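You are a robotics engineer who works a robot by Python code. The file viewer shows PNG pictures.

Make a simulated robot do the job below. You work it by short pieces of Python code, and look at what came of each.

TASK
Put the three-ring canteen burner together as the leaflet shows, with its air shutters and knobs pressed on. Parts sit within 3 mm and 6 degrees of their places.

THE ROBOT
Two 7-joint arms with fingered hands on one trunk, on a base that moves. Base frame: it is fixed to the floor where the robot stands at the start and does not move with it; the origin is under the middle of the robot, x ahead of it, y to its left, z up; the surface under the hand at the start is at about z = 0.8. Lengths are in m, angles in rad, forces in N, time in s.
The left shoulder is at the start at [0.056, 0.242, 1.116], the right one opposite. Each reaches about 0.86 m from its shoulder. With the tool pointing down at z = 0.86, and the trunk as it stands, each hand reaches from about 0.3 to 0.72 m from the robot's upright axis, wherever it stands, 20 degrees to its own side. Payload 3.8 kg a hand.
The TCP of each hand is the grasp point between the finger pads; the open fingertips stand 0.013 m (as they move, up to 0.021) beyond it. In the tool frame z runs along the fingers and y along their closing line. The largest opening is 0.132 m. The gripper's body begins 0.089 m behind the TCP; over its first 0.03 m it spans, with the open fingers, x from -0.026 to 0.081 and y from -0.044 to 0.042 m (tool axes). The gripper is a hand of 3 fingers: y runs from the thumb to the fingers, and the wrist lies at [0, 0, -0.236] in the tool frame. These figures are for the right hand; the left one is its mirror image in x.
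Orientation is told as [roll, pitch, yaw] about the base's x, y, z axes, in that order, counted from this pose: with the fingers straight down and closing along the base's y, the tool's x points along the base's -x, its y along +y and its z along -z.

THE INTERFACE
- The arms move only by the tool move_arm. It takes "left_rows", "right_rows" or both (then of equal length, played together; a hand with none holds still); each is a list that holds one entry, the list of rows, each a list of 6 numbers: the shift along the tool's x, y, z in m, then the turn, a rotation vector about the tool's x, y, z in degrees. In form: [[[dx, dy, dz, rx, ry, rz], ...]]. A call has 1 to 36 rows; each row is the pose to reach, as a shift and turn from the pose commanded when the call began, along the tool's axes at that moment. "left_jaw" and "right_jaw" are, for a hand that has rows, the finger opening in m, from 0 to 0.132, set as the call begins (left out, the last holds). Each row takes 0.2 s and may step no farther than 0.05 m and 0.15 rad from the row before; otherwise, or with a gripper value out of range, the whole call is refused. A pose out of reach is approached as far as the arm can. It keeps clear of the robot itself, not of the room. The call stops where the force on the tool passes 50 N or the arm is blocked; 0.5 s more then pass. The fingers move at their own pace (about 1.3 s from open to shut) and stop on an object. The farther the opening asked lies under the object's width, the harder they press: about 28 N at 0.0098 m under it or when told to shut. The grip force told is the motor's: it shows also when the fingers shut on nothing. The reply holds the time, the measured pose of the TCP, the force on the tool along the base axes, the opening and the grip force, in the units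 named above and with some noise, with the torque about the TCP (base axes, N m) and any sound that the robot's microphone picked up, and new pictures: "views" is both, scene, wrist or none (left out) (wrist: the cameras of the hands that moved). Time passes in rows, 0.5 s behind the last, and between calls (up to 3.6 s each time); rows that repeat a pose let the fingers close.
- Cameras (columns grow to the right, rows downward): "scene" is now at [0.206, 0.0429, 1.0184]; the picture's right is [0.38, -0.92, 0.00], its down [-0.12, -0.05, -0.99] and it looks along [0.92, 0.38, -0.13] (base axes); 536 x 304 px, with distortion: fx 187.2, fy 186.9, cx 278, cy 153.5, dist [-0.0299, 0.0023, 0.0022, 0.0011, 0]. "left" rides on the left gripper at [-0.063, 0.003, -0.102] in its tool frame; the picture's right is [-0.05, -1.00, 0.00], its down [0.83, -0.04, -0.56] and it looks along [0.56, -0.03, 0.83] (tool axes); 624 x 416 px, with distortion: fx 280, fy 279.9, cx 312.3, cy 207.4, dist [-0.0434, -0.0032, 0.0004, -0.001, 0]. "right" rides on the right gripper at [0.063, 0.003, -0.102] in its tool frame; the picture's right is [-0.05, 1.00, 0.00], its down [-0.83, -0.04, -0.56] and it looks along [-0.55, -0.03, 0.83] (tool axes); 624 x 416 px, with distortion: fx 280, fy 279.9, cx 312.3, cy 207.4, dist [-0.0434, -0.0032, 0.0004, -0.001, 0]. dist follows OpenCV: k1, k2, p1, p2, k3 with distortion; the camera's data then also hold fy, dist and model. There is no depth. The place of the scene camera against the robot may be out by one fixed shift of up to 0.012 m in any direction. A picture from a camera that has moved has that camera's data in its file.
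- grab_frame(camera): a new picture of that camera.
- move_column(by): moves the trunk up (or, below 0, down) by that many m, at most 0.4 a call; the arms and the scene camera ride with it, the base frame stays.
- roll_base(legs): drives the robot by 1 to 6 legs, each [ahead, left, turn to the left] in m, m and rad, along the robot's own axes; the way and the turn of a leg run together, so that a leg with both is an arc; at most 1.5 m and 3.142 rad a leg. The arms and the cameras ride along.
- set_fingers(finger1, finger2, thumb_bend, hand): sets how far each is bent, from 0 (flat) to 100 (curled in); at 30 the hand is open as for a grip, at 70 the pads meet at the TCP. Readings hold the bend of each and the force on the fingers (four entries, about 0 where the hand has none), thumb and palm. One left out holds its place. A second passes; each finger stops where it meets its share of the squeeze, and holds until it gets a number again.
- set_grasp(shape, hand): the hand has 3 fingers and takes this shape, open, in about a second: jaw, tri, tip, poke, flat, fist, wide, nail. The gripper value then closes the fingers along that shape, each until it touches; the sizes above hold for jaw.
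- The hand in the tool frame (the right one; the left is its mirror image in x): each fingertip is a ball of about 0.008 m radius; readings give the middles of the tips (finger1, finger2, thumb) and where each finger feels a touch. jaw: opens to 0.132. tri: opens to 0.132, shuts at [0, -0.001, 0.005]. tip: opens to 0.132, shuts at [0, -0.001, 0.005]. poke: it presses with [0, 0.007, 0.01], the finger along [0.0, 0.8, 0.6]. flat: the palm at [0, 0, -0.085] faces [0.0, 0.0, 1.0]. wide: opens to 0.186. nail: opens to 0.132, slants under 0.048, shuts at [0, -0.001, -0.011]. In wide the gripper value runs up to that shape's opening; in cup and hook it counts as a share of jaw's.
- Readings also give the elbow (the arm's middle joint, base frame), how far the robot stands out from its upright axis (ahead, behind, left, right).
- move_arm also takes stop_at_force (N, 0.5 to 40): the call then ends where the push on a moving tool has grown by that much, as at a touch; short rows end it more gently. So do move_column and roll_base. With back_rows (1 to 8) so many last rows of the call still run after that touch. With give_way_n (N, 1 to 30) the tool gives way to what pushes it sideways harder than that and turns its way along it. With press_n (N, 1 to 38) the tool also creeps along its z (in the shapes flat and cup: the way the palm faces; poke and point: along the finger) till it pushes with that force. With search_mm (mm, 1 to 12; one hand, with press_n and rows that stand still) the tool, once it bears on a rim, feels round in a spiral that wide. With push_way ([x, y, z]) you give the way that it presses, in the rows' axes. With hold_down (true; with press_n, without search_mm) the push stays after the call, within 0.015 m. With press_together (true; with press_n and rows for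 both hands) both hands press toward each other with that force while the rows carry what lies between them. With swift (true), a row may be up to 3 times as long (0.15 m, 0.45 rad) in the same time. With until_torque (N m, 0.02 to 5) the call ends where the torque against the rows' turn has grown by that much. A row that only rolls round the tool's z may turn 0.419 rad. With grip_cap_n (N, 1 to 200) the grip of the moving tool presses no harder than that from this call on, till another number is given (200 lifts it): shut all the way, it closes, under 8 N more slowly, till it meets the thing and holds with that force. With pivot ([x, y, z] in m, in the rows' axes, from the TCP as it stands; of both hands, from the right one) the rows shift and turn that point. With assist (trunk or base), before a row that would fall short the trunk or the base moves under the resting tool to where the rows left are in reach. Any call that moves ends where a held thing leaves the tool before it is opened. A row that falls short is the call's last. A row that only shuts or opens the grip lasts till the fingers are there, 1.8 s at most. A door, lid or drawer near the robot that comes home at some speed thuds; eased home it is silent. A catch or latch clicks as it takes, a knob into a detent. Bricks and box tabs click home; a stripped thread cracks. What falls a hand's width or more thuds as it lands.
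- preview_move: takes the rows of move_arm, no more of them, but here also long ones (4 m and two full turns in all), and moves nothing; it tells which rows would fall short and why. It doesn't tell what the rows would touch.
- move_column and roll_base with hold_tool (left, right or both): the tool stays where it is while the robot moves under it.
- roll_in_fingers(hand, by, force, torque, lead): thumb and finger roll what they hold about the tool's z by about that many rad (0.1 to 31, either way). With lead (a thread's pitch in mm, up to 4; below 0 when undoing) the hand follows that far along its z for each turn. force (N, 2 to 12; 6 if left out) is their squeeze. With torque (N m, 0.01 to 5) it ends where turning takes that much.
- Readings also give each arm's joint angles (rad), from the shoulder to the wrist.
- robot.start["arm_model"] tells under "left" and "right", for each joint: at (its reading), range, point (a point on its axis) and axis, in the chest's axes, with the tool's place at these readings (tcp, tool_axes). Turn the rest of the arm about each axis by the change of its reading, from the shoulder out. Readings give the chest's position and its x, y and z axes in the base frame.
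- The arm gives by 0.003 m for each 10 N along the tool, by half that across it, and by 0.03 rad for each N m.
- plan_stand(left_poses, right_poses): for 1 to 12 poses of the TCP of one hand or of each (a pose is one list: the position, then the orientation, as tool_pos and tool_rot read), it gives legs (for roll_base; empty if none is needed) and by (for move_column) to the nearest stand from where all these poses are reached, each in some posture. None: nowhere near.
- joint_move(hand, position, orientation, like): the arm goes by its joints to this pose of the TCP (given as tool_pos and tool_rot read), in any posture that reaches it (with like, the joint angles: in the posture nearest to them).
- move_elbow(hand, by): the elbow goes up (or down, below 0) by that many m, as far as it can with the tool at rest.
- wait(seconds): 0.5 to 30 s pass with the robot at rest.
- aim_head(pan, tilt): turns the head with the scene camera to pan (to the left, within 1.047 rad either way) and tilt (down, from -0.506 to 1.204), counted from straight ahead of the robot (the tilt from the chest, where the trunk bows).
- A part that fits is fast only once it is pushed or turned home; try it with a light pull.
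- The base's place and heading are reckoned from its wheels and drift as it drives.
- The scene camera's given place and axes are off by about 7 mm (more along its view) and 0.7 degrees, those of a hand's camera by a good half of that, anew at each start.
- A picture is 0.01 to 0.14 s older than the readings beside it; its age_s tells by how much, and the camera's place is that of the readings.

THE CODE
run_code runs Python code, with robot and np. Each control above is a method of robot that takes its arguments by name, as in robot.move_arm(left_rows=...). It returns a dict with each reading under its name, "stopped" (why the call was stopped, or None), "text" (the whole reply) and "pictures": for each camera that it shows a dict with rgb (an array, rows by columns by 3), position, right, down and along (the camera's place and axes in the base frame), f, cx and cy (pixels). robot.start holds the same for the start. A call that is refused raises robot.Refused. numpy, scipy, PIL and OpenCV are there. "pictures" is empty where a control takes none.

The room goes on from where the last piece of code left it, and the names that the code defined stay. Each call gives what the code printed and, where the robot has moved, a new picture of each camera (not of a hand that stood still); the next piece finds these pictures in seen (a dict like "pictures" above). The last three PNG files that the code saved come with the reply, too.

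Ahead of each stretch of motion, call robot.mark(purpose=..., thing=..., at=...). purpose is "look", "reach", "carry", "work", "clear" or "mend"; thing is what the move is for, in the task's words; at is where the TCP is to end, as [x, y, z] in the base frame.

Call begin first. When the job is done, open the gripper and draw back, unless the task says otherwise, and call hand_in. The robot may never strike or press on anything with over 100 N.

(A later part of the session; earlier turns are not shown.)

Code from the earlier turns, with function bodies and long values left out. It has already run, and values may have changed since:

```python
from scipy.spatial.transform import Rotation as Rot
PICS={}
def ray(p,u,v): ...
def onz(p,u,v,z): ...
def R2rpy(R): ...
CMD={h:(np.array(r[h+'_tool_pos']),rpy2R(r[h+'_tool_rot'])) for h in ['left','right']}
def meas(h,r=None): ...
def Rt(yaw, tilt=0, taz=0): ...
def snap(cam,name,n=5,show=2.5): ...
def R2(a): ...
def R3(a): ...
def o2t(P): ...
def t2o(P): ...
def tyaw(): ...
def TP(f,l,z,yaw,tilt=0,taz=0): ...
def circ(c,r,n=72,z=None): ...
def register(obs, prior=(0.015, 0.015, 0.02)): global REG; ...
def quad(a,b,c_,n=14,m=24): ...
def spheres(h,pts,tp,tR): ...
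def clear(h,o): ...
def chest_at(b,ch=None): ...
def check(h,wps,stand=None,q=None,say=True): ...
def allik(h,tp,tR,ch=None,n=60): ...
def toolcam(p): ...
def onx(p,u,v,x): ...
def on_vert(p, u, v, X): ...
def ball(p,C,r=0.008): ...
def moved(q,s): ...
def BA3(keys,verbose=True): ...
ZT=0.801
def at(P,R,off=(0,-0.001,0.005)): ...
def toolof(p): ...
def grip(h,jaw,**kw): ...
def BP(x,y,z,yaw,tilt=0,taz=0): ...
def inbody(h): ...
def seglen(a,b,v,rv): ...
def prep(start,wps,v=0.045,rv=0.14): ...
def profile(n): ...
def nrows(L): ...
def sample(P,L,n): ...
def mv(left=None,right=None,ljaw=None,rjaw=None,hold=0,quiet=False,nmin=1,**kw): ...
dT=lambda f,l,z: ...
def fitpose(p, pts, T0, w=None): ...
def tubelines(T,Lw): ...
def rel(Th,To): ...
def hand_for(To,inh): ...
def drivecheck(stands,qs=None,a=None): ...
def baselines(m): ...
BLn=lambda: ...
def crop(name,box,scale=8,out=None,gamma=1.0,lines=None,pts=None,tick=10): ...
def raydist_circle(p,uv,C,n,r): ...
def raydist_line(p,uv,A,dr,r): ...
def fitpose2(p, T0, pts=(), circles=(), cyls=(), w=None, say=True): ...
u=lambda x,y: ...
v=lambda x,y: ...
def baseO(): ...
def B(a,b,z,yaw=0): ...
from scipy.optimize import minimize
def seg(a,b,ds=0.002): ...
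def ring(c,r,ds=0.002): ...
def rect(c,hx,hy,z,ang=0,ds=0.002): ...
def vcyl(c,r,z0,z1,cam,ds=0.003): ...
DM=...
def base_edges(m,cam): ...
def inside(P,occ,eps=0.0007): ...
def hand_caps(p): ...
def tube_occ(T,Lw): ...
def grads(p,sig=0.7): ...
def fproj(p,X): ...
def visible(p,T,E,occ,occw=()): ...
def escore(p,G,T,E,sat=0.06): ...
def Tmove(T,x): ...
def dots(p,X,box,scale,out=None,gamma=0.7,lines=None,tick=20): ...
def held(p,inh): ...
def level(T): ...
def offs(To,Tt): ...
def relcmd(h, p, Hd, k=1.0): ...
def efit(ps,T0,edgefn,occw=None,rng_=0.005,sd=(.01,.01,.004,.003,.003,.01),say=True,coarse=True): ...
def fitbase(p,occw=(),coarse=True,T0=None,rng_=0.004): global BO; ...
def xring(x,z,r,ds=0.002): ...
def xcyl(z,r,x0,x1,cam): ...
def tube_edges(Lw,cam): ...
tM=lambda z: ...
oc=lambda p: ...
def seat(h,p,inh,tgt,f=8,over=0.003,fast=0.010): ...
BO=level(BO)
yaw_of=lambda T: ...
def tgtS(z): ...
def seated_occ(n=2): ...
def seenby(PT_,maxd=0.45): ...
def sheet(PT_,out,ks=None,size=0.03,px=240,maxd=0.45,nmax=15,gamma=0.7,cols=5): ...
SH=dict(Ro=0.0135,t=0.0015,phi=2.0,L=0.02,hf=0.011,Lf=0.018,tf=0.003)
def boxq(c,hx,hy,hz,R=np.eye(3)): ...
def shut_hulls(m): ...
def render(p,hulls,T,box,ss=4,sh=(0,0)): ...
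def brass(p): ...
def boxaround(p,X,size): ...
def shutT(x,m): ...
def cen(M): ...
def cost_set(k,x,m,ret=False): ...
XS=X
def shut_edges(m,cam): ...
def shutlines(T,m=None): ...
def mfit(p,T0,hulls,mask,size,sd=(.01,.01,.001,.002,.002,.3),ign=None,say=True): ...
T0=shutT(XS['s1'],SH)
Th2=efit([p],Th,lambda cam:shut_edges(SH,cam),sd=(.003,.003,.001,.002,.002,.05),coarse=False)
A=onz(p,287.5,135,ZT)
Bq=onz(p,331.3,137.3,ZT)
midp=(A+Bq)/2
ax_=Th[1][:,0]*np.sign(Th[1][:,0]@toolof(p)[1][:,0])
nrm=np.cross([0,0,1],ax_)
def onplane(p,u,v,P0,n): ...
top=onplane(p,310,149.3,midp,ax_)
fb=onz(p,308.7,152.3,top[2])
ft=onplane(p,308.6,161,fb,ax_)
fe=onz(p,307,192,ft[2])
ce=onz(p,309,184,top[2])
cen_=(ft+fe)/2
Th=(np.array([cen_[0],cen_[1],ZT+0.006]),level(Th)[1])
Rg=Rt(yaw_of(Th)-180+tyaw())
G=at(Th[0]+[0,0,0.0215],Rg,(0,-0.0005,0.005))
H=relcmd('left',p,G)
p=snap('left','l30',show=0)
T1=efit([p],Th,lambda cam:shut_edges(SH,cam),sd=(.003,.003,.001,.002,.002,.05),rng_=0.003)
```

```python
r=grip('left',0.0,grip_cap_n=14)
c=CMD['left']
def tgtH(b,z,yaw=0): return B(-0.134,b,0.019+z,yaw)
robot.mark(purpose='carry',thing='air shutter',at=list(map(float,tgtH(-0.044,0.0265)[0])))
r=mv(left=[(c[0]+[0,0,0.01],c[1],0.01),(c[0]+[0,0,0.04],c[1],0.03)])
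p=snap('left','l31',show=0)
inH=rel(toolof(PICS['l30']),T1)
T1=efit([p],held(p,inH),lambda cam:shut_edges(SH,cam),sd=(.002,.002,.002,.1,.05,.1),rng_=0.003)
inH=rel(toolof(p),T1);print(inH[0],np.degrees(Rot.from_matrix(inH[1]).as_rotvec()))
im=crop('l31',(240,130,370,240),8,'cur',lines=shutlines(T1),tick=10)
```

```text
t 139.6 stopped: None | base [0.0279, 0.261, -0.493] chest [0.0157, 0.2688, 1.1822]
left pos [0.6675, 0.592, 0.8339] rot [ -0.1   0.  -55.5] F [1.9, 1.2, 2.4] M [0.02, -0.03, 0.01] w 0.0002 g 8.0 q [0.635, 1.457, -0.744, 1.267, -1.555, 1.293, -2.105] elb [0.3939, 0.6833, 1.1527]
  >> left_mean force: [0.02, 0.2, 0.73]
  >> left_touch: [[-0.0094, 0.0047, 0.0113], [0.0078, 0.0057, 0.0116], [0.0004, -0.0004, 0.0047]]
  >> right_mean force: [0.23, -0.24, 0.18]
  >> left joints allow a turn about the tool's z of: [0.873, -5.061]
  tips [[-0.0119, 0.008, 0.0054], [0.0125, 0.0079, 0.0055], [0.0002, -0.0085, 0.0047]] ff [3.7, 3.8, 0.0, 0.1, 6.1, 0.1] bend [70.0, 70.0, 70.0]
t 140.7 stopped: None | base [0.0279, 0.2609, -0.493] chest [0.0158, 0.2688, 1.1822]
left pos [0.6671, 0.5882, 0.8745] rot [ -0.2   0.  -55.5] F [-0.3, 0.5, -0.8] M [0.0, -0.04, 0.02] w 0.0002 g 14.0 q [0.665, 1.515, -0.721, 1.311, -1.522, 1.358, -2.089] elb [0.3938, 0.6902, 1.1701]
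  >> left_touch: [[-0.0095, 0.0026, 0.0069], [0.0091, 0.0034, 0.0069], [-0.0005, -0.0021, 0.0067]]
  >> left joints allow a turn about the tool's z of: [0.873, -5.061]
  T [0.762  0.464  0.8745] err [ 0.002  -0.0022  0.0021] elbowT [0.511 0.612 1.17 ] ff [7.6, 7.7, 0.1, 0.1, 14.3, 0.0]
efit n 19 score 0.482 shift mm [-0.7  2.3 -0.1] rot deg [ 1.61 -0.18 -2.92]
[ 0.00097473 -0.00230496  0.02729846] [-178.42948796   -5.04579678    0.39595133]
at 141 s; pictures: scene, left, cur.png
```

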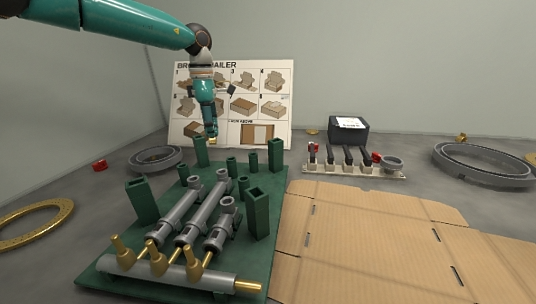

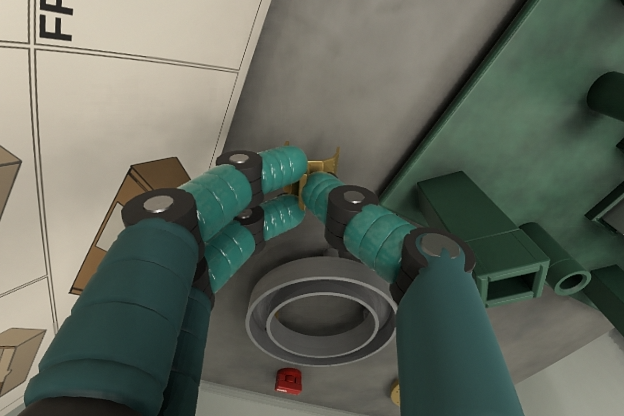

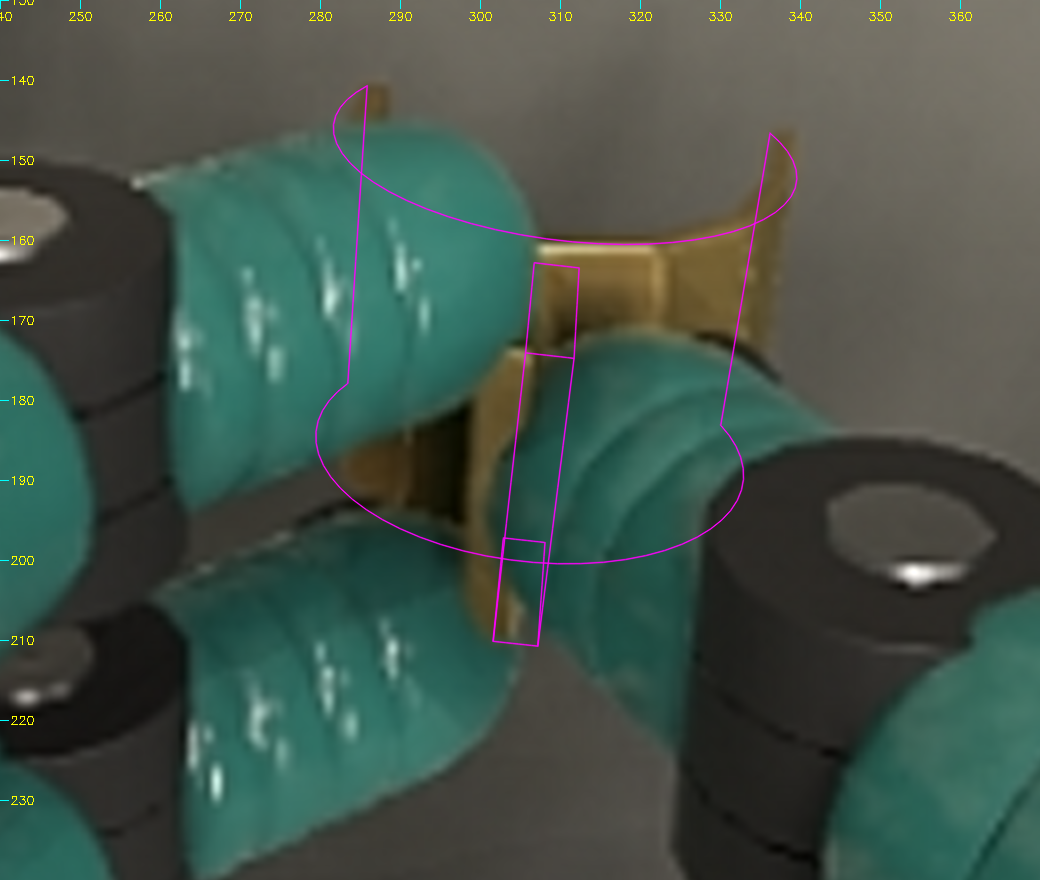

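```python
p30=PICS['l30']
# reference pose on the table in l30, from the fin top and the leg tips
ptsm=lambda:None
FL=[-0.0105,-0.0122,-0.006];FRr=[-0.0105,0.0122,-0.006];F1=[-0.009,-0.00125,0.025];F2=[-0.009,0.00125,0.025];F3=[0.009,-0.00125,0.025];F4=[0.009,0.00125,0.025]
Tr=fitpose2(p30,Th,pts=[(FL,(279,141.5)),(FRr,(330.5,144.5)),(F1,(300.7,174.2)),(F2,(306.8,174.4)),(F3,(299.2,210.3)),(F4,(305.5,210.5))],w=[.005,.005,.001,.002,.002,.05])
print(rel(toolof(p30),Tr)[0])
def tomodel(p,T,u,v,x=None,z=None):
    P_=onplane(p,u,v,T[0]+T[1]@[x or 0,0,z or 0],T[1][:,0 if x is not None else 2]);return T[1].T@(P_-T[0])
V1=tomodel(p30,Tr,320,160.5,x=-0.0105);V2=tomodel(p30,Tr,288,195.5,x=0.0105);print(V1,V2,tomodel(p30,Tr,279,141.5,x=-0.0105),tomodel(p30,Tr,330.5,144.5,x=-0.0105))
i0=rel(toolof(p30),Tr)
T1=fitpose2(p,held(p,i0),pts=[(FL,(286.5,140.5)),(FRr,(337.7,146.3)),(F2,(306.5,173.4)),(V1,(322.5,160.6))],cyls=[([0,-0.00125,0.025],[1,0,0],0.0,[(299,182),(298.3,190),(298.2,203)])],w=[.001,.003,.001,.2,.05,.1])
inH=rel(toolof(p),T1);print(inH[0],np.degrees(Rot.from_matrix(np.diag([1,-1,-1])@inH[1]).as_rotvec()))
im=crop('l31',(240,130,370,240),8,'cur',lines=shutlines(T1),tick=10)
```

```text
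px [ 1.4  0.1 -0.8 -0.5 -0.1 -0.2 -0.1 -0.1  0.2  0.3 -0.5  0.3] sd [0.0002 0.0003 0.0006 0.0019 0.0019 0.0085]
[ 2.99685252e-04 -9.14680029e-05  2.61475591e-02]
[-0.0105      0.00682382  0.01427198] [ 0.0105     -0.00723463  0.01030197] [-0.0105     -0.0128869  -0.00602098] [-0.0105      0.01257163 -0.00534576]
px [ 0.7 -0.2 -1.1 -0.2 -0.4 -0.1 -0.   0.3  0.3  0.5  0.2] sd [0.0003 0.0003 0.0008 0.0089 0.0075 0.0117]
[-0.000424   -0.00240146  0.02442606] [ 6.42393245 -1.26456912 -1.37811609]
at 141 s; pictures: cur.png
```

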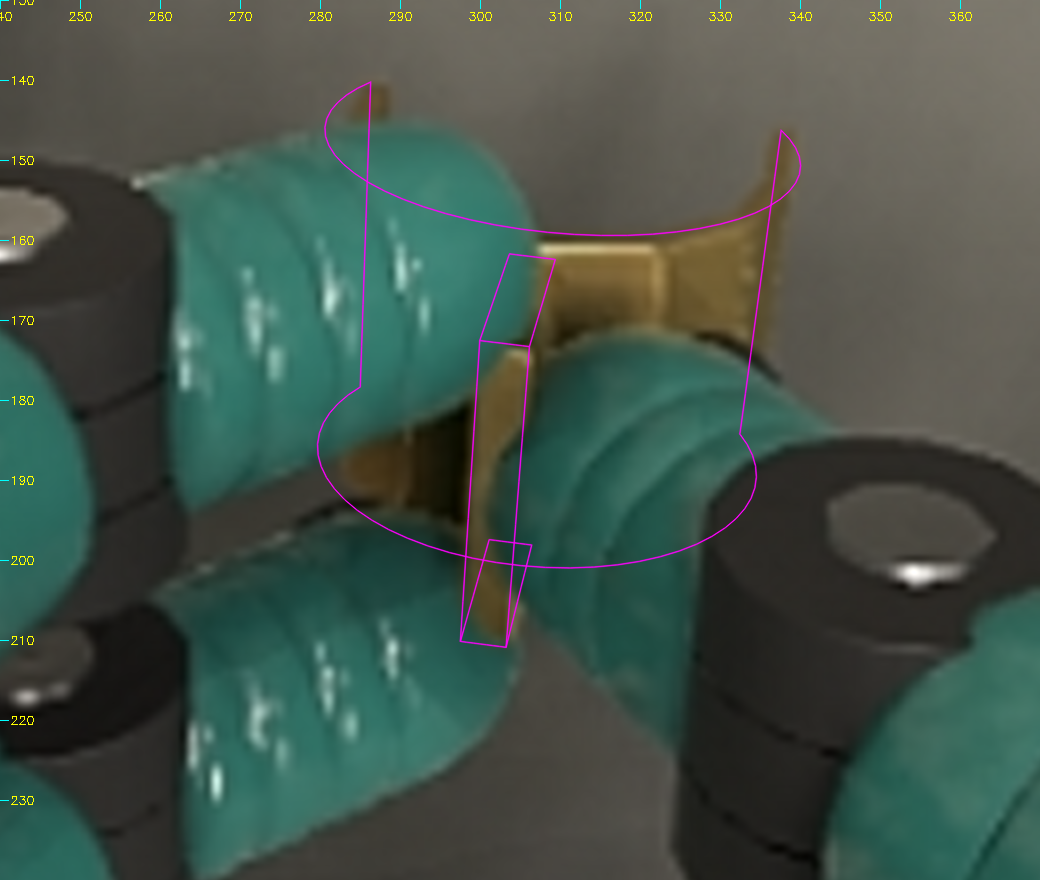

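```python
inH=(np.array([0.0002,-0.0025,0.0258]),np.diag([1,-1,-1])@Rot.from_rotvec(np.radians([6.4,0,-1.2])).as_matrix())
BO=level(BO)
Hh=hand_for(tgtH(-0.044,0.028,180),inH);print(o2t(Hh[0]),np.degrees(R2rpy(Hh[1])))
c=CMD['left']
wps=[(c[0]+[0,0,0.07]+dT(-0.005,0,0),c[1]),TP(0.62,0.39,0.96,-35),(Hh[0]+[0,0,0.065]+dT(0.01,0.005,0),Hh[1]),(Hh[0]+[0,0,0.012],Hh[1],0.025),(*Hh,0.008)]
check('left',[w[:2] for w in wps])
r=mv(left=wps)
p=snap('left','l32',show=0)
fitbase(p,seated_occ(3),rng_=0.004)
print(offs(held(p,inH),tgtH(-0.044,0,180)))
im=dots(p,efit.items[0][1],(150,60,470,300),4,'cur',lines=shutlines(held(p,inH))+[(l,(0,255,255)) for l in tubelines(tgtS(0),0.0506)],tick=20)
```

```text
[0.44304383 0.31016564 0.89060846] [ 6.39953416 -0.06694855 11.25486699]
left err max 0.0000/0.000 end 0.0000 q [ 0.79  1.34 -0.82  2.49 -1.76  1.66  0.42] elbowT [0.531 0.57  1.136] {'mleaf': (0.062, 'tips')}
t 144.3 stopped: None | base [0.0279, 0.2609, -0.493] chest [0.0158, 0.2687, 1.1821]
left pos [0.3808, 0.38, 0.8887] rot [ 6.3 -0.3 11.2] F [-0.4, 0.2, 0.2] M [-0.01, 0.02, -0.06] w 0.0002 g 14.1 q [0.805, 1.347, -0.838, 2.489, -1.765, 1.651, 0.414] elb [0.4238, 0.6506, 1.1361]
  >> left_touch: [[-0.0091, 0.0023, 0.0061], [0.0089, 0.0026, 0.0071], [0.0003, -0.0022, 0.0067]]
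  >> left joints allow a turn about the tool's z of: [3.316, -2.618]
  T [0.4437 0.3089 0.8887] err [ 0.0009 -0.0011 -0.0019] elbowT [0.533 0.568 1.136] ff [8.1, 7.8, 0.0, 0.1, 15.0, 0.1]
efit n 297 score 0.701 shift mm [-1.7  1.9 -0.5] rot deg [-0.11 -0.09  0.1 ]
(array([-3.9,  1.1, 27.2]), array([-0.2,  0.3, -0.1]))
at 144 s; pictures: scene, left, cur.png
```

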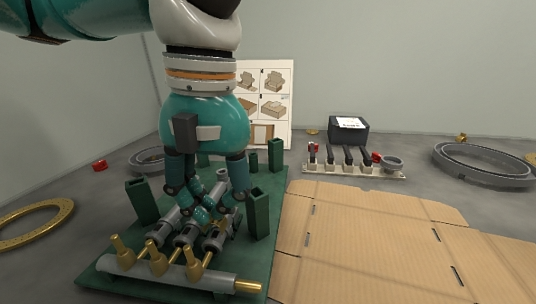

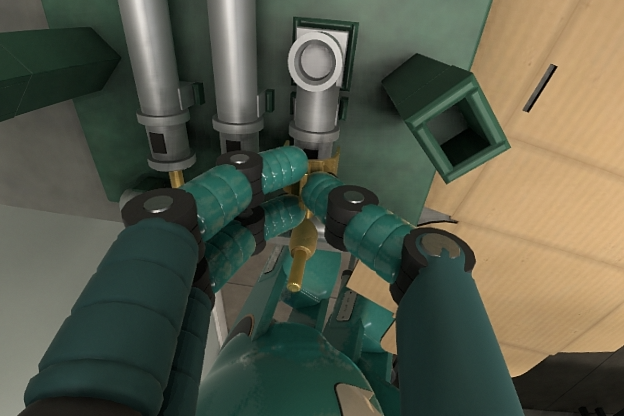

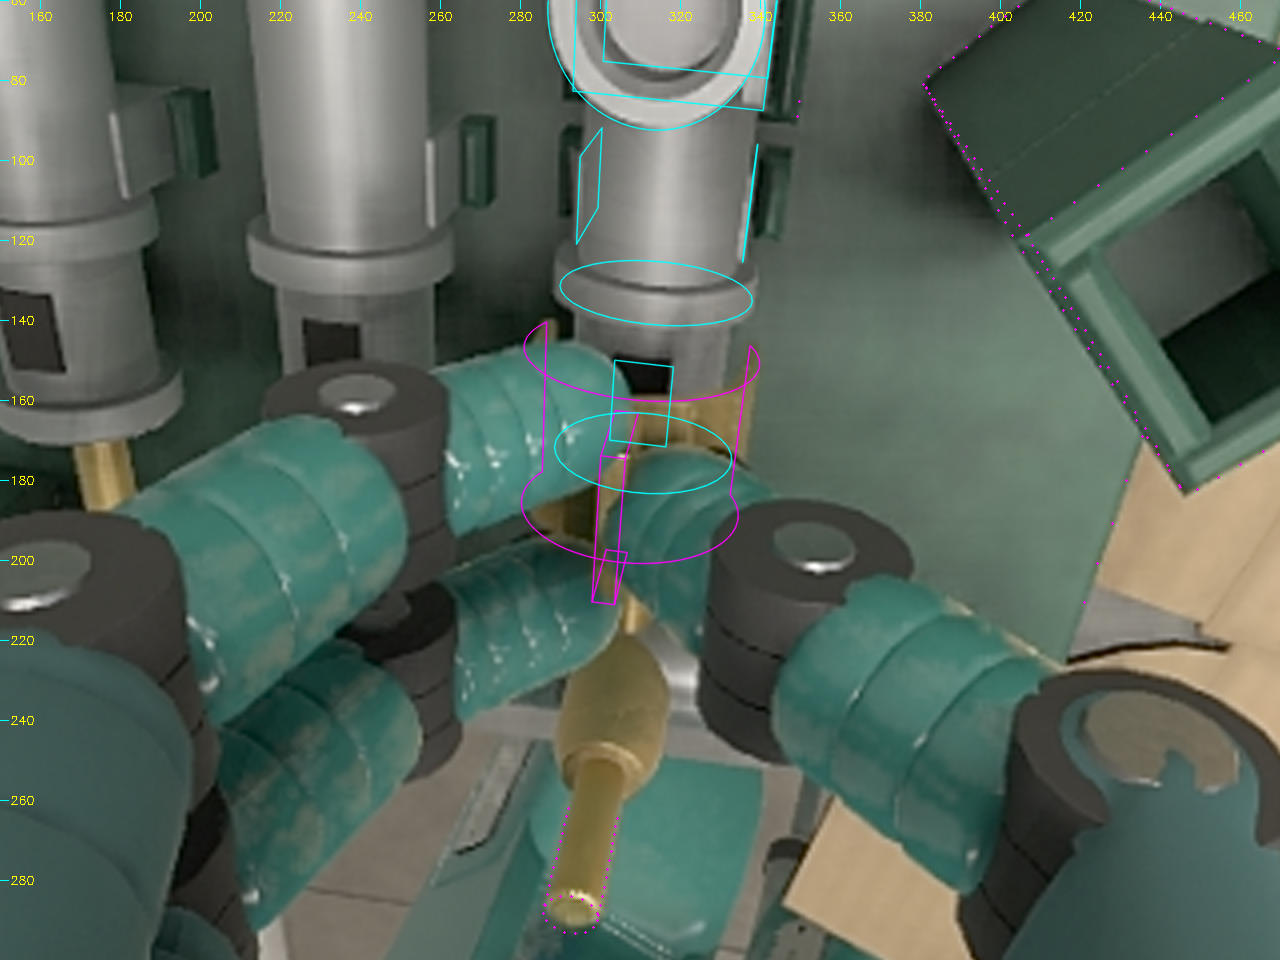

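```python
Tt=efit([p],tgtS(0),lambda cam:tube_edges(0.0506,cam),sd=(.001,.001,.0005,.005,.005,.01),coarse=False)
def tgtTube(Tt,Lw,z,yaw): return (Tt[0]+Tt[1]@[-Lw,0,0.019+z],level(Tt)[1]@R3(np.radians(yaw)))
print(offs(held(p,inH),tgtTube(Tt,0.0506,0,180)))
H1=relcmd('left',p,hand_for(tgtTube(Tt,0.0506,0.015,180),inH))
r=mv(left=[(H1[0]+[0,0,0.004],H1[1],0.005),(*H1,0.004)])
p=snap('left','l33',show=0)
Tt=efit([p],Tt,lambda cam:tube_edges(0.0506,cam),sd=(.002,.002,.001,.003,.003,.005),rng_=0.002)
fitbase(p,seated_occ(3),rng_=0.002)
print(offs(held(p,inH),tgtTube(Tt,0.0506,0,180)),offs(held(p,inH),tgtH(-0.044,0,180)))
im=crop(p,(230,80,390,230),7,'cur',lines=shutlines(held(p,inH))+[(l,(0,255,255)) for l in tubelines(Tt,0.0506)],tick=10)
```

```text
efit n 408 score 0.739 shift mm [ 0.3 -0.2  0.9] rot deg [ 0.2   0.21 -0.56]
(array([-3.3,  1.3, 26.1]), array([-0.1,  0.4,  0.4]))
t 145.6 stopped: None | base [0.0279, 0.2609, -0.493] chest [0.0158, 0.2687, 1.1821]
left pos [0.3788, 0.3824, 0.8789] rot [ 6.3  0.2 11.2] F [0.2, -0.4, -1.6] M [-0.03, 0.02, -0.02] w 0.0002 g 13.7 q [0.778, 1.34, -0.853, 2.485, -1.794, 1.635, 0.41] elb [0.4196, 0.6542, 1.1319]
  >> left_touch: [[-0.0087, 0.0021, 0.0058], [0.0081, 0.0029, 0.0064], [0.0003, -0.0023, 0.0062]]
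  >> left joints allow a turn about the tool's z of: [3.316, -2.618]
  T [0.4422 0.3116 0.8789] err [ 0.0021  0.0005 -0.0006] elbowT [0.53  0.572 1.132] ff [8.3, 7.9, 0.1, 0.0, 15.0, 0.0]
efit n 402 score 0.757 shift mm [ 1.4 -0.5  2.7] rot deg [ 0.15 -0.06  0.19]
efit n 287 score 0.730 shift mm [ 1.  -0.5  0.8] rot deg [-0.34  0.09 -0.07]
(array([ 0.8, -0.4, 14.1]), array([ 0.1, -0.3,  0.2])) (array([-0.2, -0. , 16.5]), array([-0.3, -0.2, -0.1]))
at 146 s; pictures: scene, left, cur.png
```

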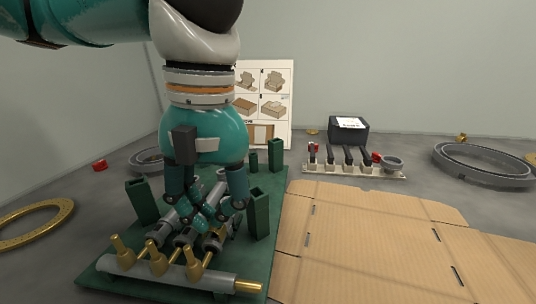

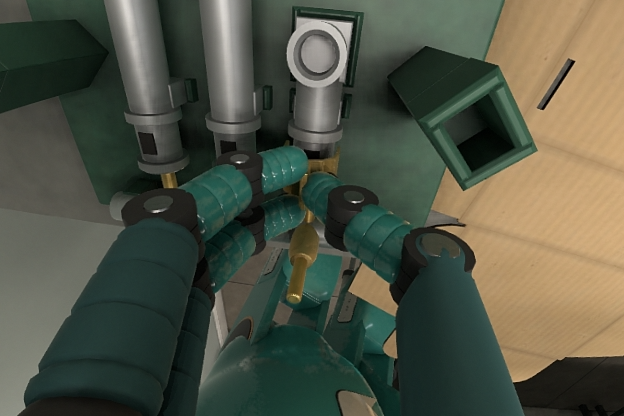

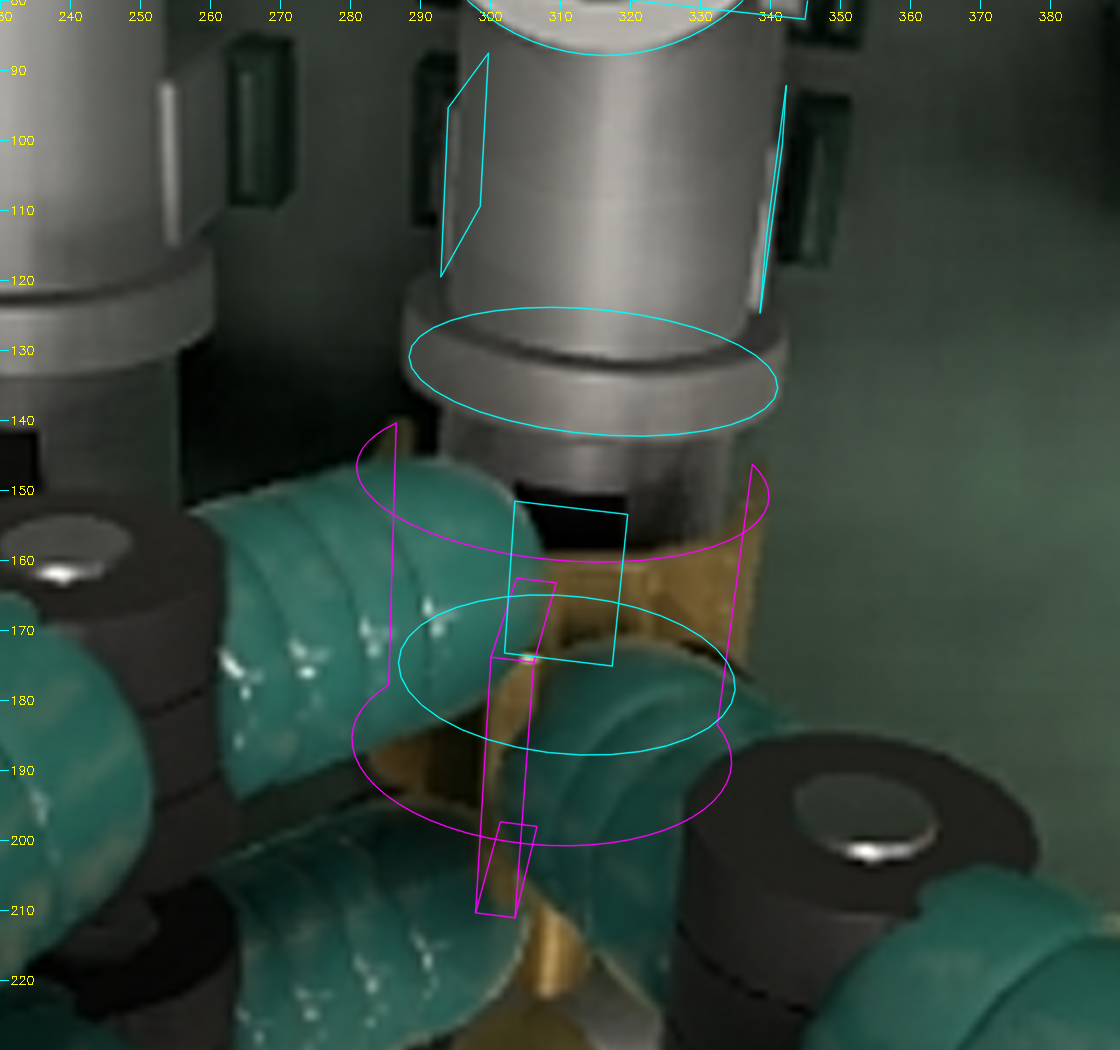

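```python
robot.mark(purpose='work',thing='air shutter',at=list(map(float,meas('left')[0]-[0,0,0.016])))
c=CMD['left'];z0=meas('left')[0][2]
r=mv(left=[(c[0]+BO[1]@[0.0003,0,-0.021],c[1],0.003)],stop_at_force=14)
print('went',z0-meas('left')[0][2])
p=snap('left','l34',show=0)
fitbase(p,seated_occ(3),rng_=0.002)
print(offs(held(p,inH),tgtH(-0.044,0,180)))
im=crop(p,(230,80,390,230),7,'cur',lines=shutlines(tgtH(-0.044,0,180)),tick=10)
```

```text
!! resync left short of the last row by [ 0.0015 -0.0008  0.0033]
t 148.3 stopped: stopped in row 9 (left hand): the force on the tool changed by as much as was asked; the commanded pose now lies on the row's line, as far along as the tool got | base [0.0279, 0.2609, -0.493] chest [0.0155, 0.2686, 1.182]
left pos [0.3785, 0.381, 0.8618] rot [ 6.4  0.3 11.2] F [-1.4, -0.5, 1.6] M [0.03, -0.01, 0.0] w 0.0002 g 13.8 q [0.749, 1.318, -0.881, 2.464, -1.855, 1.62, 0.4] elb [0.4188, 0.6549, 1.1213]
  >> left_touch: [[-0.0107, 0.0033, 0.0084], [0.0101, 0.003, 0.0088], [-0.0005, -0.0023, 0.006]]
  >> left joints allow a turn about the tool's z of: [3.491, -2.618]
  >> heard: snap
  >> stopped in row 9 (left hand): the force on the tool changed by as much as was asked; the commanded pose now lies on the row's line, as far along as the tool got
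  T [0.4417 0.3103 0.8618] err [0. 0. 0.] elbowT [0.529 0.573 1.121] ff [11.0, 12.0, 0.0, 0.1, 14.9, 0.0]
went 0.017100000000000004
efit n 258 score 0.704 shift mm [-0.7 -0.6 -0.2] rot deg [-0.07  0.03  0.01]
(array([-0.4, -0.4, -0.3]), array([-0.1, -0.2, -0.1]))
at 148 s; pictures: scene, left, cur.png
```

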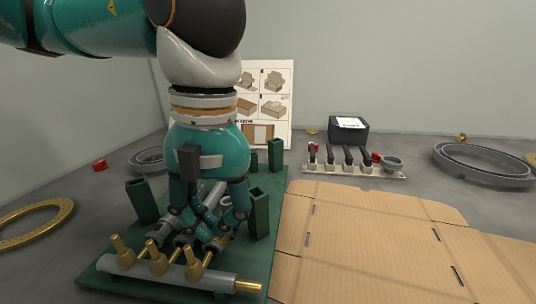

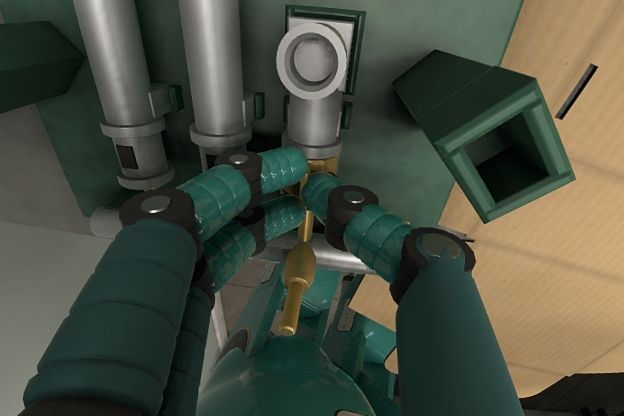

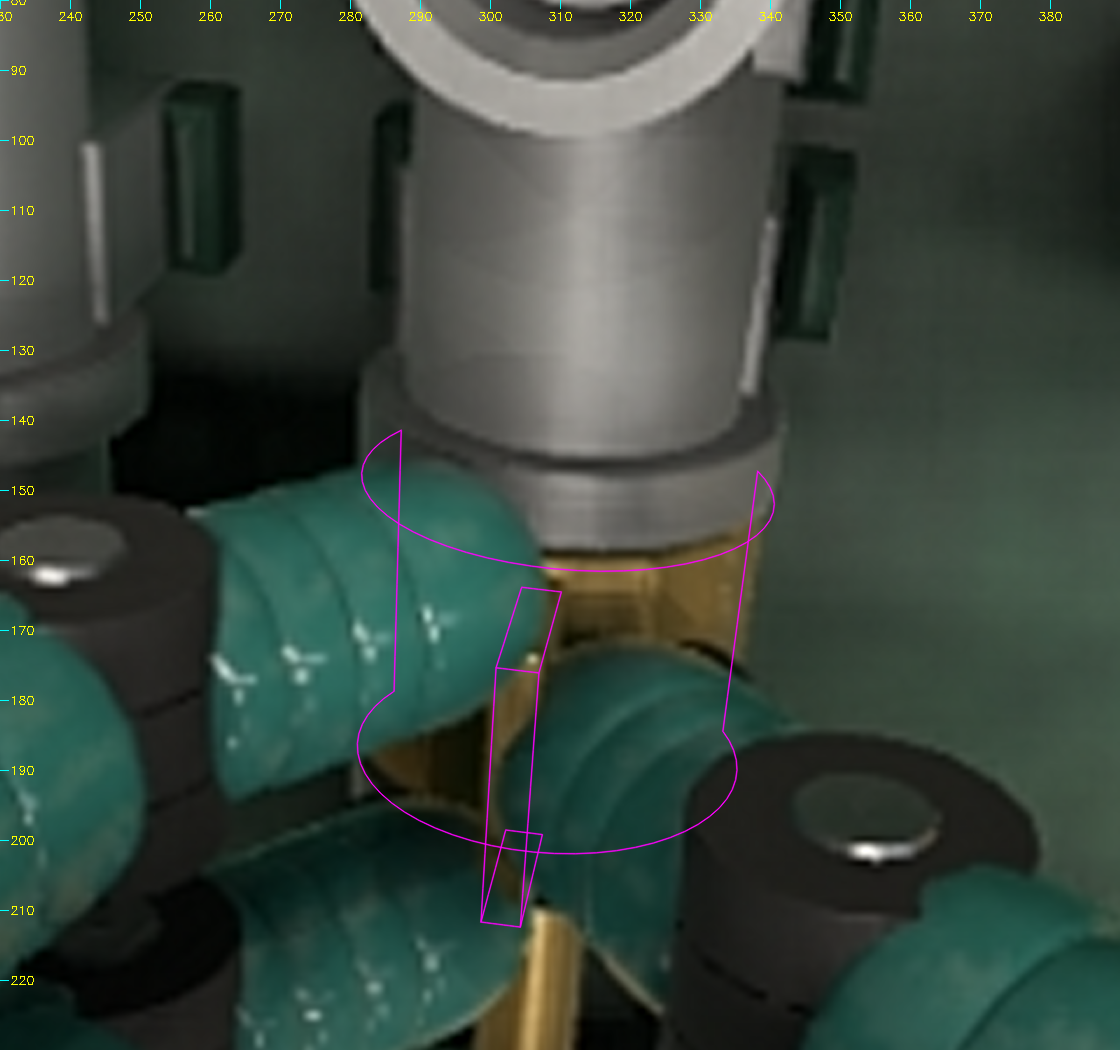

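```python
c=CMD['left']
robot.mark(purpose='clear',thing='air shutter',at=list(map(float,c[0]+[0,0,0.03])))
r=mv(left=[(c[0],c[1])],ljaw=0.017,hold=2,quiet=True);print(r['left_width'],r['left_finger forces'],r['left_wrist_force'])
inHg=(np.array([0,-0.0025,0.0263]),np.diag([1,-1,-1])@Rot.from_rotvec(np.radians([6.4,0,0])).as_matrix())
x=XS['s2'];T0=(t2o([x[0]-0.001,x[1]+0.002,ZT+0.006]),R3(x[2]+np.radians(tyaw())+np.pi))
G=hand_for(T0,inHg);print(o2t(G[0]),np.degrees(R2rpy(G[1])))
robot.mark(purpose='reach',thing='air shutter',at=list(map(float,G[0])))
wps=[(c[0]+[0,0,0.015],c[1],0.012),(c[0]+[0,0,0.07],c[1]),TP(0.6,0.3,0.955,50),(G[0]+[0,0,0.11]+dT(-0.003,0,0),G[1]),(G[0]+[0,0,0.045]+dT(0.003,0,0),G[1],0.03),(G[0]+[0,0,0.028]+dT(0.003,0,0),G[1],0.008)]
check('left',[w[:2] for w in wps])
r=mv(left=wps)
p=snap('left','l35',show=2)
```

```text
0.0177 [0.0, 0.0, 0.0, 0.0, 0.0, 0.1] [-0.4, 0.0, 0.2]
[0.75259751 0.28242824 0.83341477] [  6.4          0.         109.60046166]
left err max 0.0000/0.000 end 0.0000 q [ 1.01  1.09 -0.78  1.08 -1.71  1.59  0.97] elbowT [0.556 0.482 1.116] {'mleaf': (0.057, 'tips')}
t 154.6 stopped: None | base [0.0279, 0.2609, -0.493] chest [0.0156, 0.2688, 1.1823]
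left pos [0.692, 0.4066, 0.8626] rot [  6.2   0.2 109.4] F [0.1, 0.6, -0.6] M [0.01, 0.04, 0.0] w 0.0176 g 0.1 q [0.976, 1.056, -0.677, 1.08, -1.784, 1.635, 0.963] elb [0.4575, 0.5697, 1.1031]
  >> left joints allow a turn about the tool's z of: [3.84, -2.094]
  T [0.7548 0.2808 0.8626] err [-0.0005 -0.0017  0.0012] elbowT [0.552 0.482 1.103] ff [0.1, 0.1, 0.0, 0.1, 0.0, 0.1]
at 155 s; pictures: scene, left, l35.png
```

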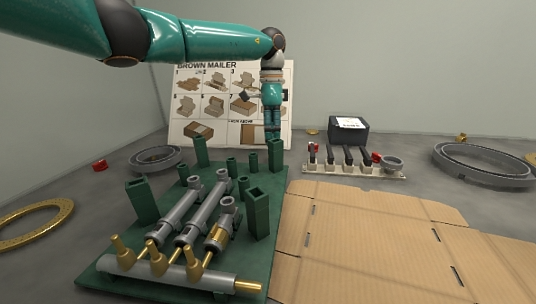

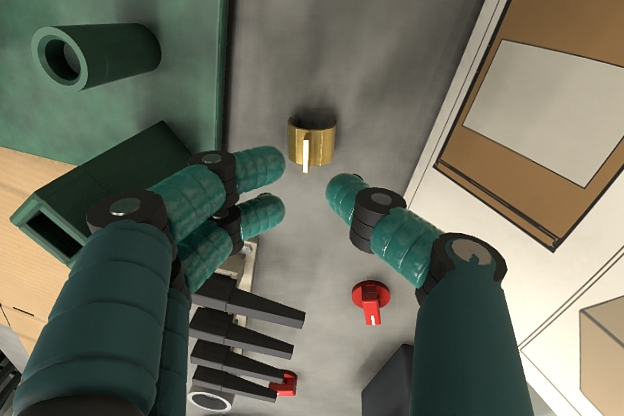

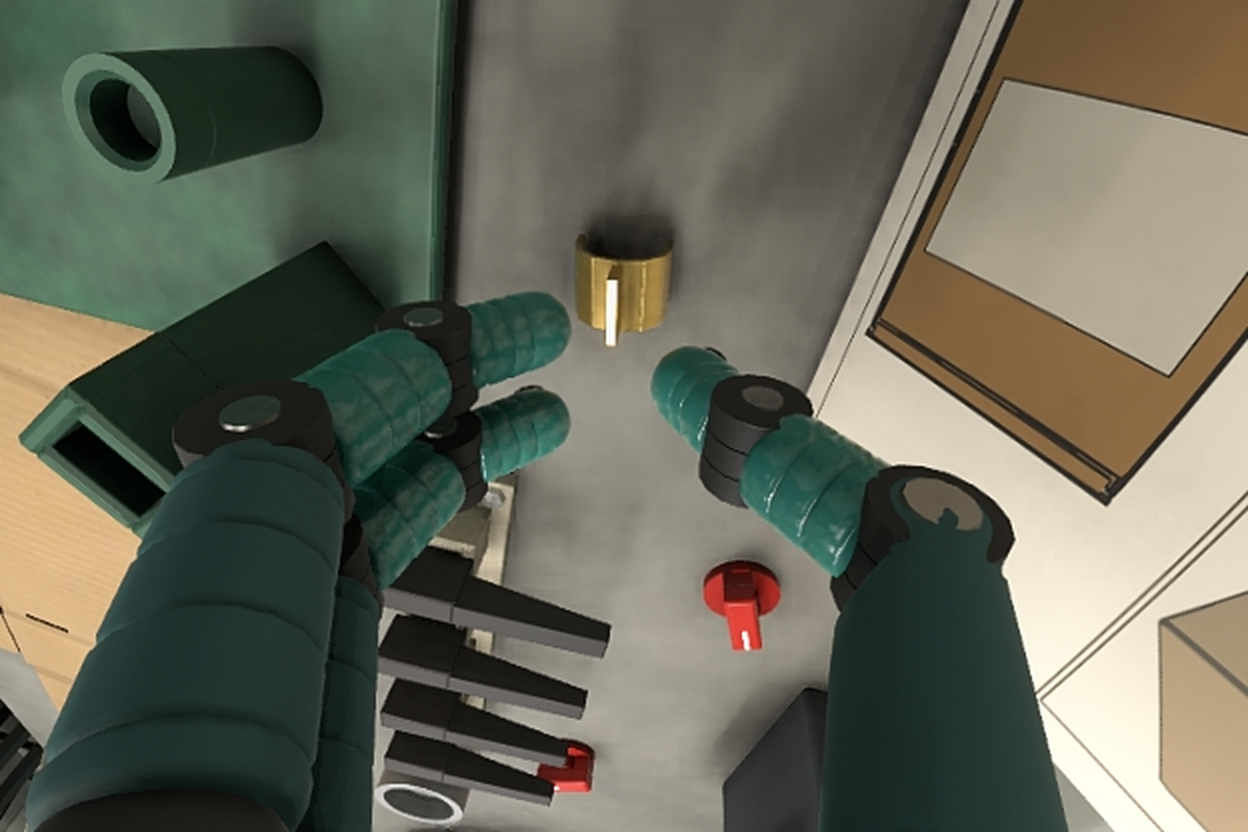

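```python
def fit_shut(p,T0):
    T=mfit(p,T0,shut_hulls({**SH,'Ro':0.0143,'L':0.0216,'Lf':0.0185}),brass(p),0.036,sd=(.01,.01,.0001,.002,.002,.3))
    T=efit([p],T,lambda cam:shut_edges(SH,cam),sd=(.002,.002,.0001,.002,.002,.05),coarse=False)
    print(o2t(T[0]).round(4),round(yaw_of(T),1),rel(toolof(p),T)[0].round(4));return level(T)
def cropat(p,X,size,out='cur',px=900,**k):
    b=boxaround(p,X,size);return crop(p,b,max(1,px//(b[2]-b[0])),out,**k)
Th=fit_shut(p,T0);im=cropat(p,Th[0],0.03,lines=shutlines(Th))
```

```text
mfit res 146.5 of 1857 shift [-2.6 -1.3  0. ] rot [0.  0.2 0.1]
efit n 137 score 0.683 shift mm [ 0.6  0.  -0. ] rot deg [-0.02  0.   -0.76]
[0.7506 0.2841 0.807 ] -81.1 [-0.0034 -0.0031  0.055 ]
at 155 s; pictures: cur.png
```

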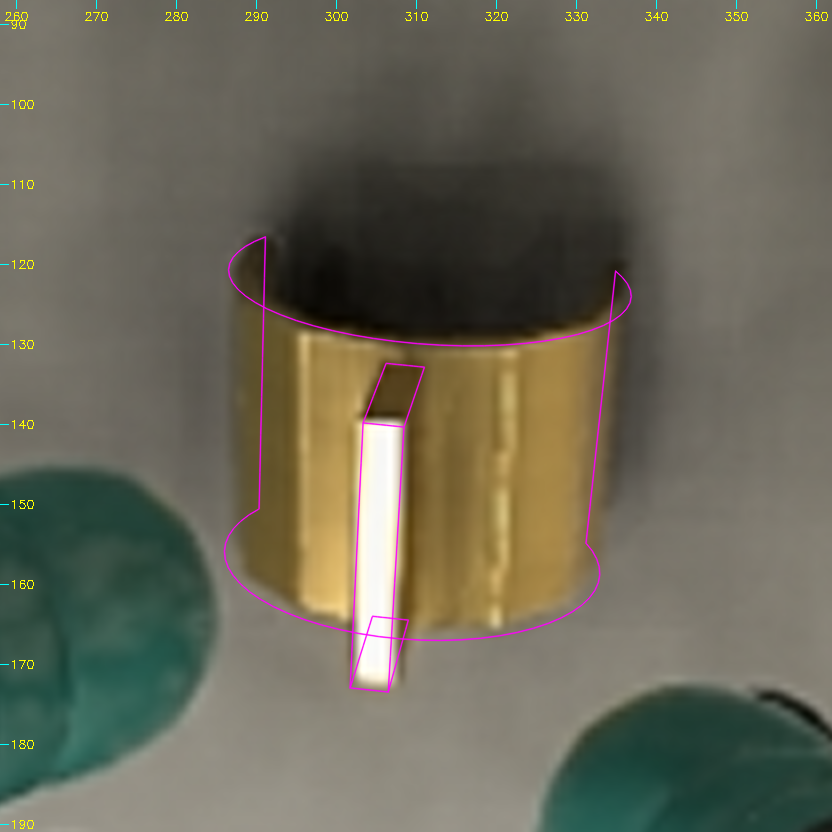

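```python
def hand_sph(h,H,w):
    out=[];y=w/2+0.008
    for i,xs in enumerate((0.012,-0.012,0)):
        s=-1 if i==2 else 1
        if i==2: yd,ym=np.interp(y,[0.008,0.02,0.04,0.075],[0.024,0.034,0.049,0.072]),np.interp(y,[0.008,0.02,0.04,0.075],[0.047,0.052,0.06,0.06])
        else: yd,ym=np.interp(y,[0.008,0.015,0.037,0.074],[0.025,0.03,0.047,0.067]),np.interp(y,[0.008,0.015,0.037,0.074],[0.042,0.045,0.052,0.055])
        J=[np.array([xs,s*y,0.005]),np.array([xs,s*yd,-0.015]),np.array([xs,s*ym,-0.045]),np.array([xs,s*0.03,-0.098])]
        for k,(a,b,r0,r1) in enumerate(zip(J[:-1],J[1:],(0.008,0.0095,0.012),(0.0095,0.012,0.012))):
            for t in np.linspace(0,1,8): out.append((H[0]+H[1]@(a+(b-a)*t),r0+(r1-r0)*t,'%s%d'%(['f+','f-','th'][i],k)))
    out.append((H[0]+H[1]@[0.063*(1 if h=='right' else -1),0,-0.112],0.022,'cam'))
    for y_ in(-0.02,0.02): out.append((H[0]+H[1]@[0,y_,-0.115],0.027,'palm'))
    return out
def sdist(P,o):
    if o[0]=='box':
        _,c,a,hx,hy,z0,z1=o;q=(P[:,:2]-c[:2])@R2(a);d=np.c_[abs(q[:,0])-hx,abs(q[:,1])-hy,abs(P[:,2]-(z0+z1)/2)-(z1-z0)/2]
    elif o[0]=='cyl':
        _,c,r_,z0,z1=o;d=np.c_[np.linalg.norm(P[:,:2]-c[:2],axis=1)-r_,abs(P[:,2]-(z0+z1)/2)-(z1-z0)/2]
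    elif o[0]=='ann':
        _,c,r0,r1,z0,z1=o;d=np.c_[abs(np.linalg.norm(P[:,:2]-c[:2],axis=1)-(r0+r1)/2)-abs(r1-r0)/2,abs(P[:,2]-(z0+z1)/2)-(z1-z0)/2]
    else:
        _,a,b,r_=o;t=np.clip((P-a)@(b-a)/((b-a)@(b-a)),0,1);return np.linalg.norm(P-a-t[:,None]*(b-a),axis=1)-r_
    return np.linalg.norm(np.maximum(d,0),axis=1)+np.minimum(d.max(1),0)
def hclear(h,H,w,extra=(),T=None,n=3):
    T=T or level(BO);S=hand_sph(h,H,w);P=(np.array([s[0] for s in S])-T[0])@T[1];rr=np.array([s[1] for s in S]);res=[]
    for o in list(base_edges(DM,np.array([0,0,1.]))[1])+list(extra):
        d=sdist(P,o)-rr;i=d.argmin();res.append((round(float(d[i])*1000,1),S[i][2],o[0],np.round(o[1][:2],3).tolist()))
    return sorted(res)[:n]
G=hand_for(Th,inHg);BOk=BO;fitbase(p,rng_=0.004);print(hclear('left',G,0.0176),hclear('left',G,0.013));BO=BOk
```

```text
efit n 176 score 0.731 shift mm [-0.4  0.5 -0.7] rot deg [-0.04  0.14  0.22]
[(13.3, 'f+1', 'box', [0.095, -0.095]), (36.5, 'f-1', 'cyl', [0.084, -0.043]), (83.7, 'f-1', 'cyl', [0.054, 0.0])] [(14.1, 'f+1', 'box', [0.095, -0.095]), (37.1, 'f-1', 'cyl', [0.084, -0.043]), (84.2, 'f-1', 'cyl', [0.054, 0.0])]
at 155 s; pictures: none, as the robot has not moved
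```

```python
G=hand_for((Th[0]+Th[1]@[-0.0004,0,0],Th[1]),inHg);H=relcmd('left',p,G)
r=mv(left=[(H[0]+[0,0,0.012],H[1],0.008),(*H,0.005)],quiet=True);print(r['left_wrist_force'],r['left_finger forces'])
p=snap('left','l36',show=0);T1=efit([p],Th,lambda cam:shut_edges(SH,cam),sd=(.003,.003,.001,.002,.002,.05),rng_=0.003);print(rel(toolof(p),T1)[0])
im=crop('l36',(240,130,370,240),8,'cur',lines=shutlines(T1),tick=10)
e=rel(toolof(p),T1)[0]-inHg[0]
if abs(e[0])<0.002 and abs(e[1])<0.003:
    r=grip('left',0.0,grip_cap_n=14)
    c=CMD['left']
    robot.mark(purpose='carry',thing='air shutter',at=list(map(float,tgtH(0.044,0.0265)[0])))
    r=mv(left=[(c[0]+[0,0,0.01],c[1],0.01),(c[0]+[0,0,0.04]+dT(0.003,0,0),c[1],0.03)])
    p=snap('left','l37',show=0)
    im=crop('l37',(240,130,370,240),8,'cur2',lines=shutlines(held(p,inH)),tick=10)
```

```text
[0.8, 0.3, -0.2] [0.0, 0.0, 0.0, 0.1, 0.0, 0.1]
efit n 97 score 0.708 shift mm [ 0.6  0.2 -0.9] rot deg [-0.01  0.   -0.13]
[ 0.00083307 -0.00215238  0.02742803]
t 157.6 stopped: None | base [0.0278, 0.2609, -0.493] chest [0.0157, 0.2688, 1.1822]
left pos [0.6884, 0.4098, 0.8335] rot [  6.3   0.2 108.9] F [-0.2, -0.4, 0.3] M [0.02, -0.04, 0.0] w 0.0 g 13.7 q [0.939, 1.035, -0.691, 1.063, -1.796, 1.583, 0.942] elb [0.4555, 0.5656, 1.0931]
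  >> left_mean force: [-0.23, 0.08, -0.13]
  >> left_touch: [[-0.0097, 0.0025, 0.0073], [0.0079, 0.0039, 0.0101], [-0.0014, -0.0027, 0.0063]]
  >> right_mean force: [-0.08, -0.01, -0.25]
  >> left joints allow a turn about the tool's z of: [3.84, -2.094]
  tips [[-0.0112, 0.0071, 0.0056], [0.0118, 0.0073, 0.0047], [0.0003, -0.0082, 0.0042]] ff [4.9, 4.4, 0.1, 0.0, 9.2, 0.0] bend [70.0, 70.0, 70.0]
t 158.6 stopped: None | base [0.0279, 0.2609, -0.493] chest [0.0156, 0.2688, 1.1823]
left pos [0.6923, 0.4101, 0.8754] rot [  6.3   0.2 108.9] F [0.5, -0.1, 0.3] M [-0.02, 0.01, 0.03] w 0.0 g 13.9 q [0.984, 1.079, -0.677, 1.098, -1.768, 1.653, 0.962] elb [0.4586, 0.573, 1.1147]
  >> left_touch: [[-0.01, 0.0021, 0.006], [0.0078, 0.0029, 0.0072], [0.0003, -0.0016, 0.0059]]
  >> left joints allow a turn about the tool's z of: [3.84, -2.094]
  T [0.7557 0.2842 0.8754] err [ 0.0005 -0.0013  0.0026] elbowT [0.554 0.485 1.115] ff [7.6, 7.7, 0.1, 0.0, 12.3, 0.0]
at 159 s; pictures: scene, left, cur.png, cur2.png
```

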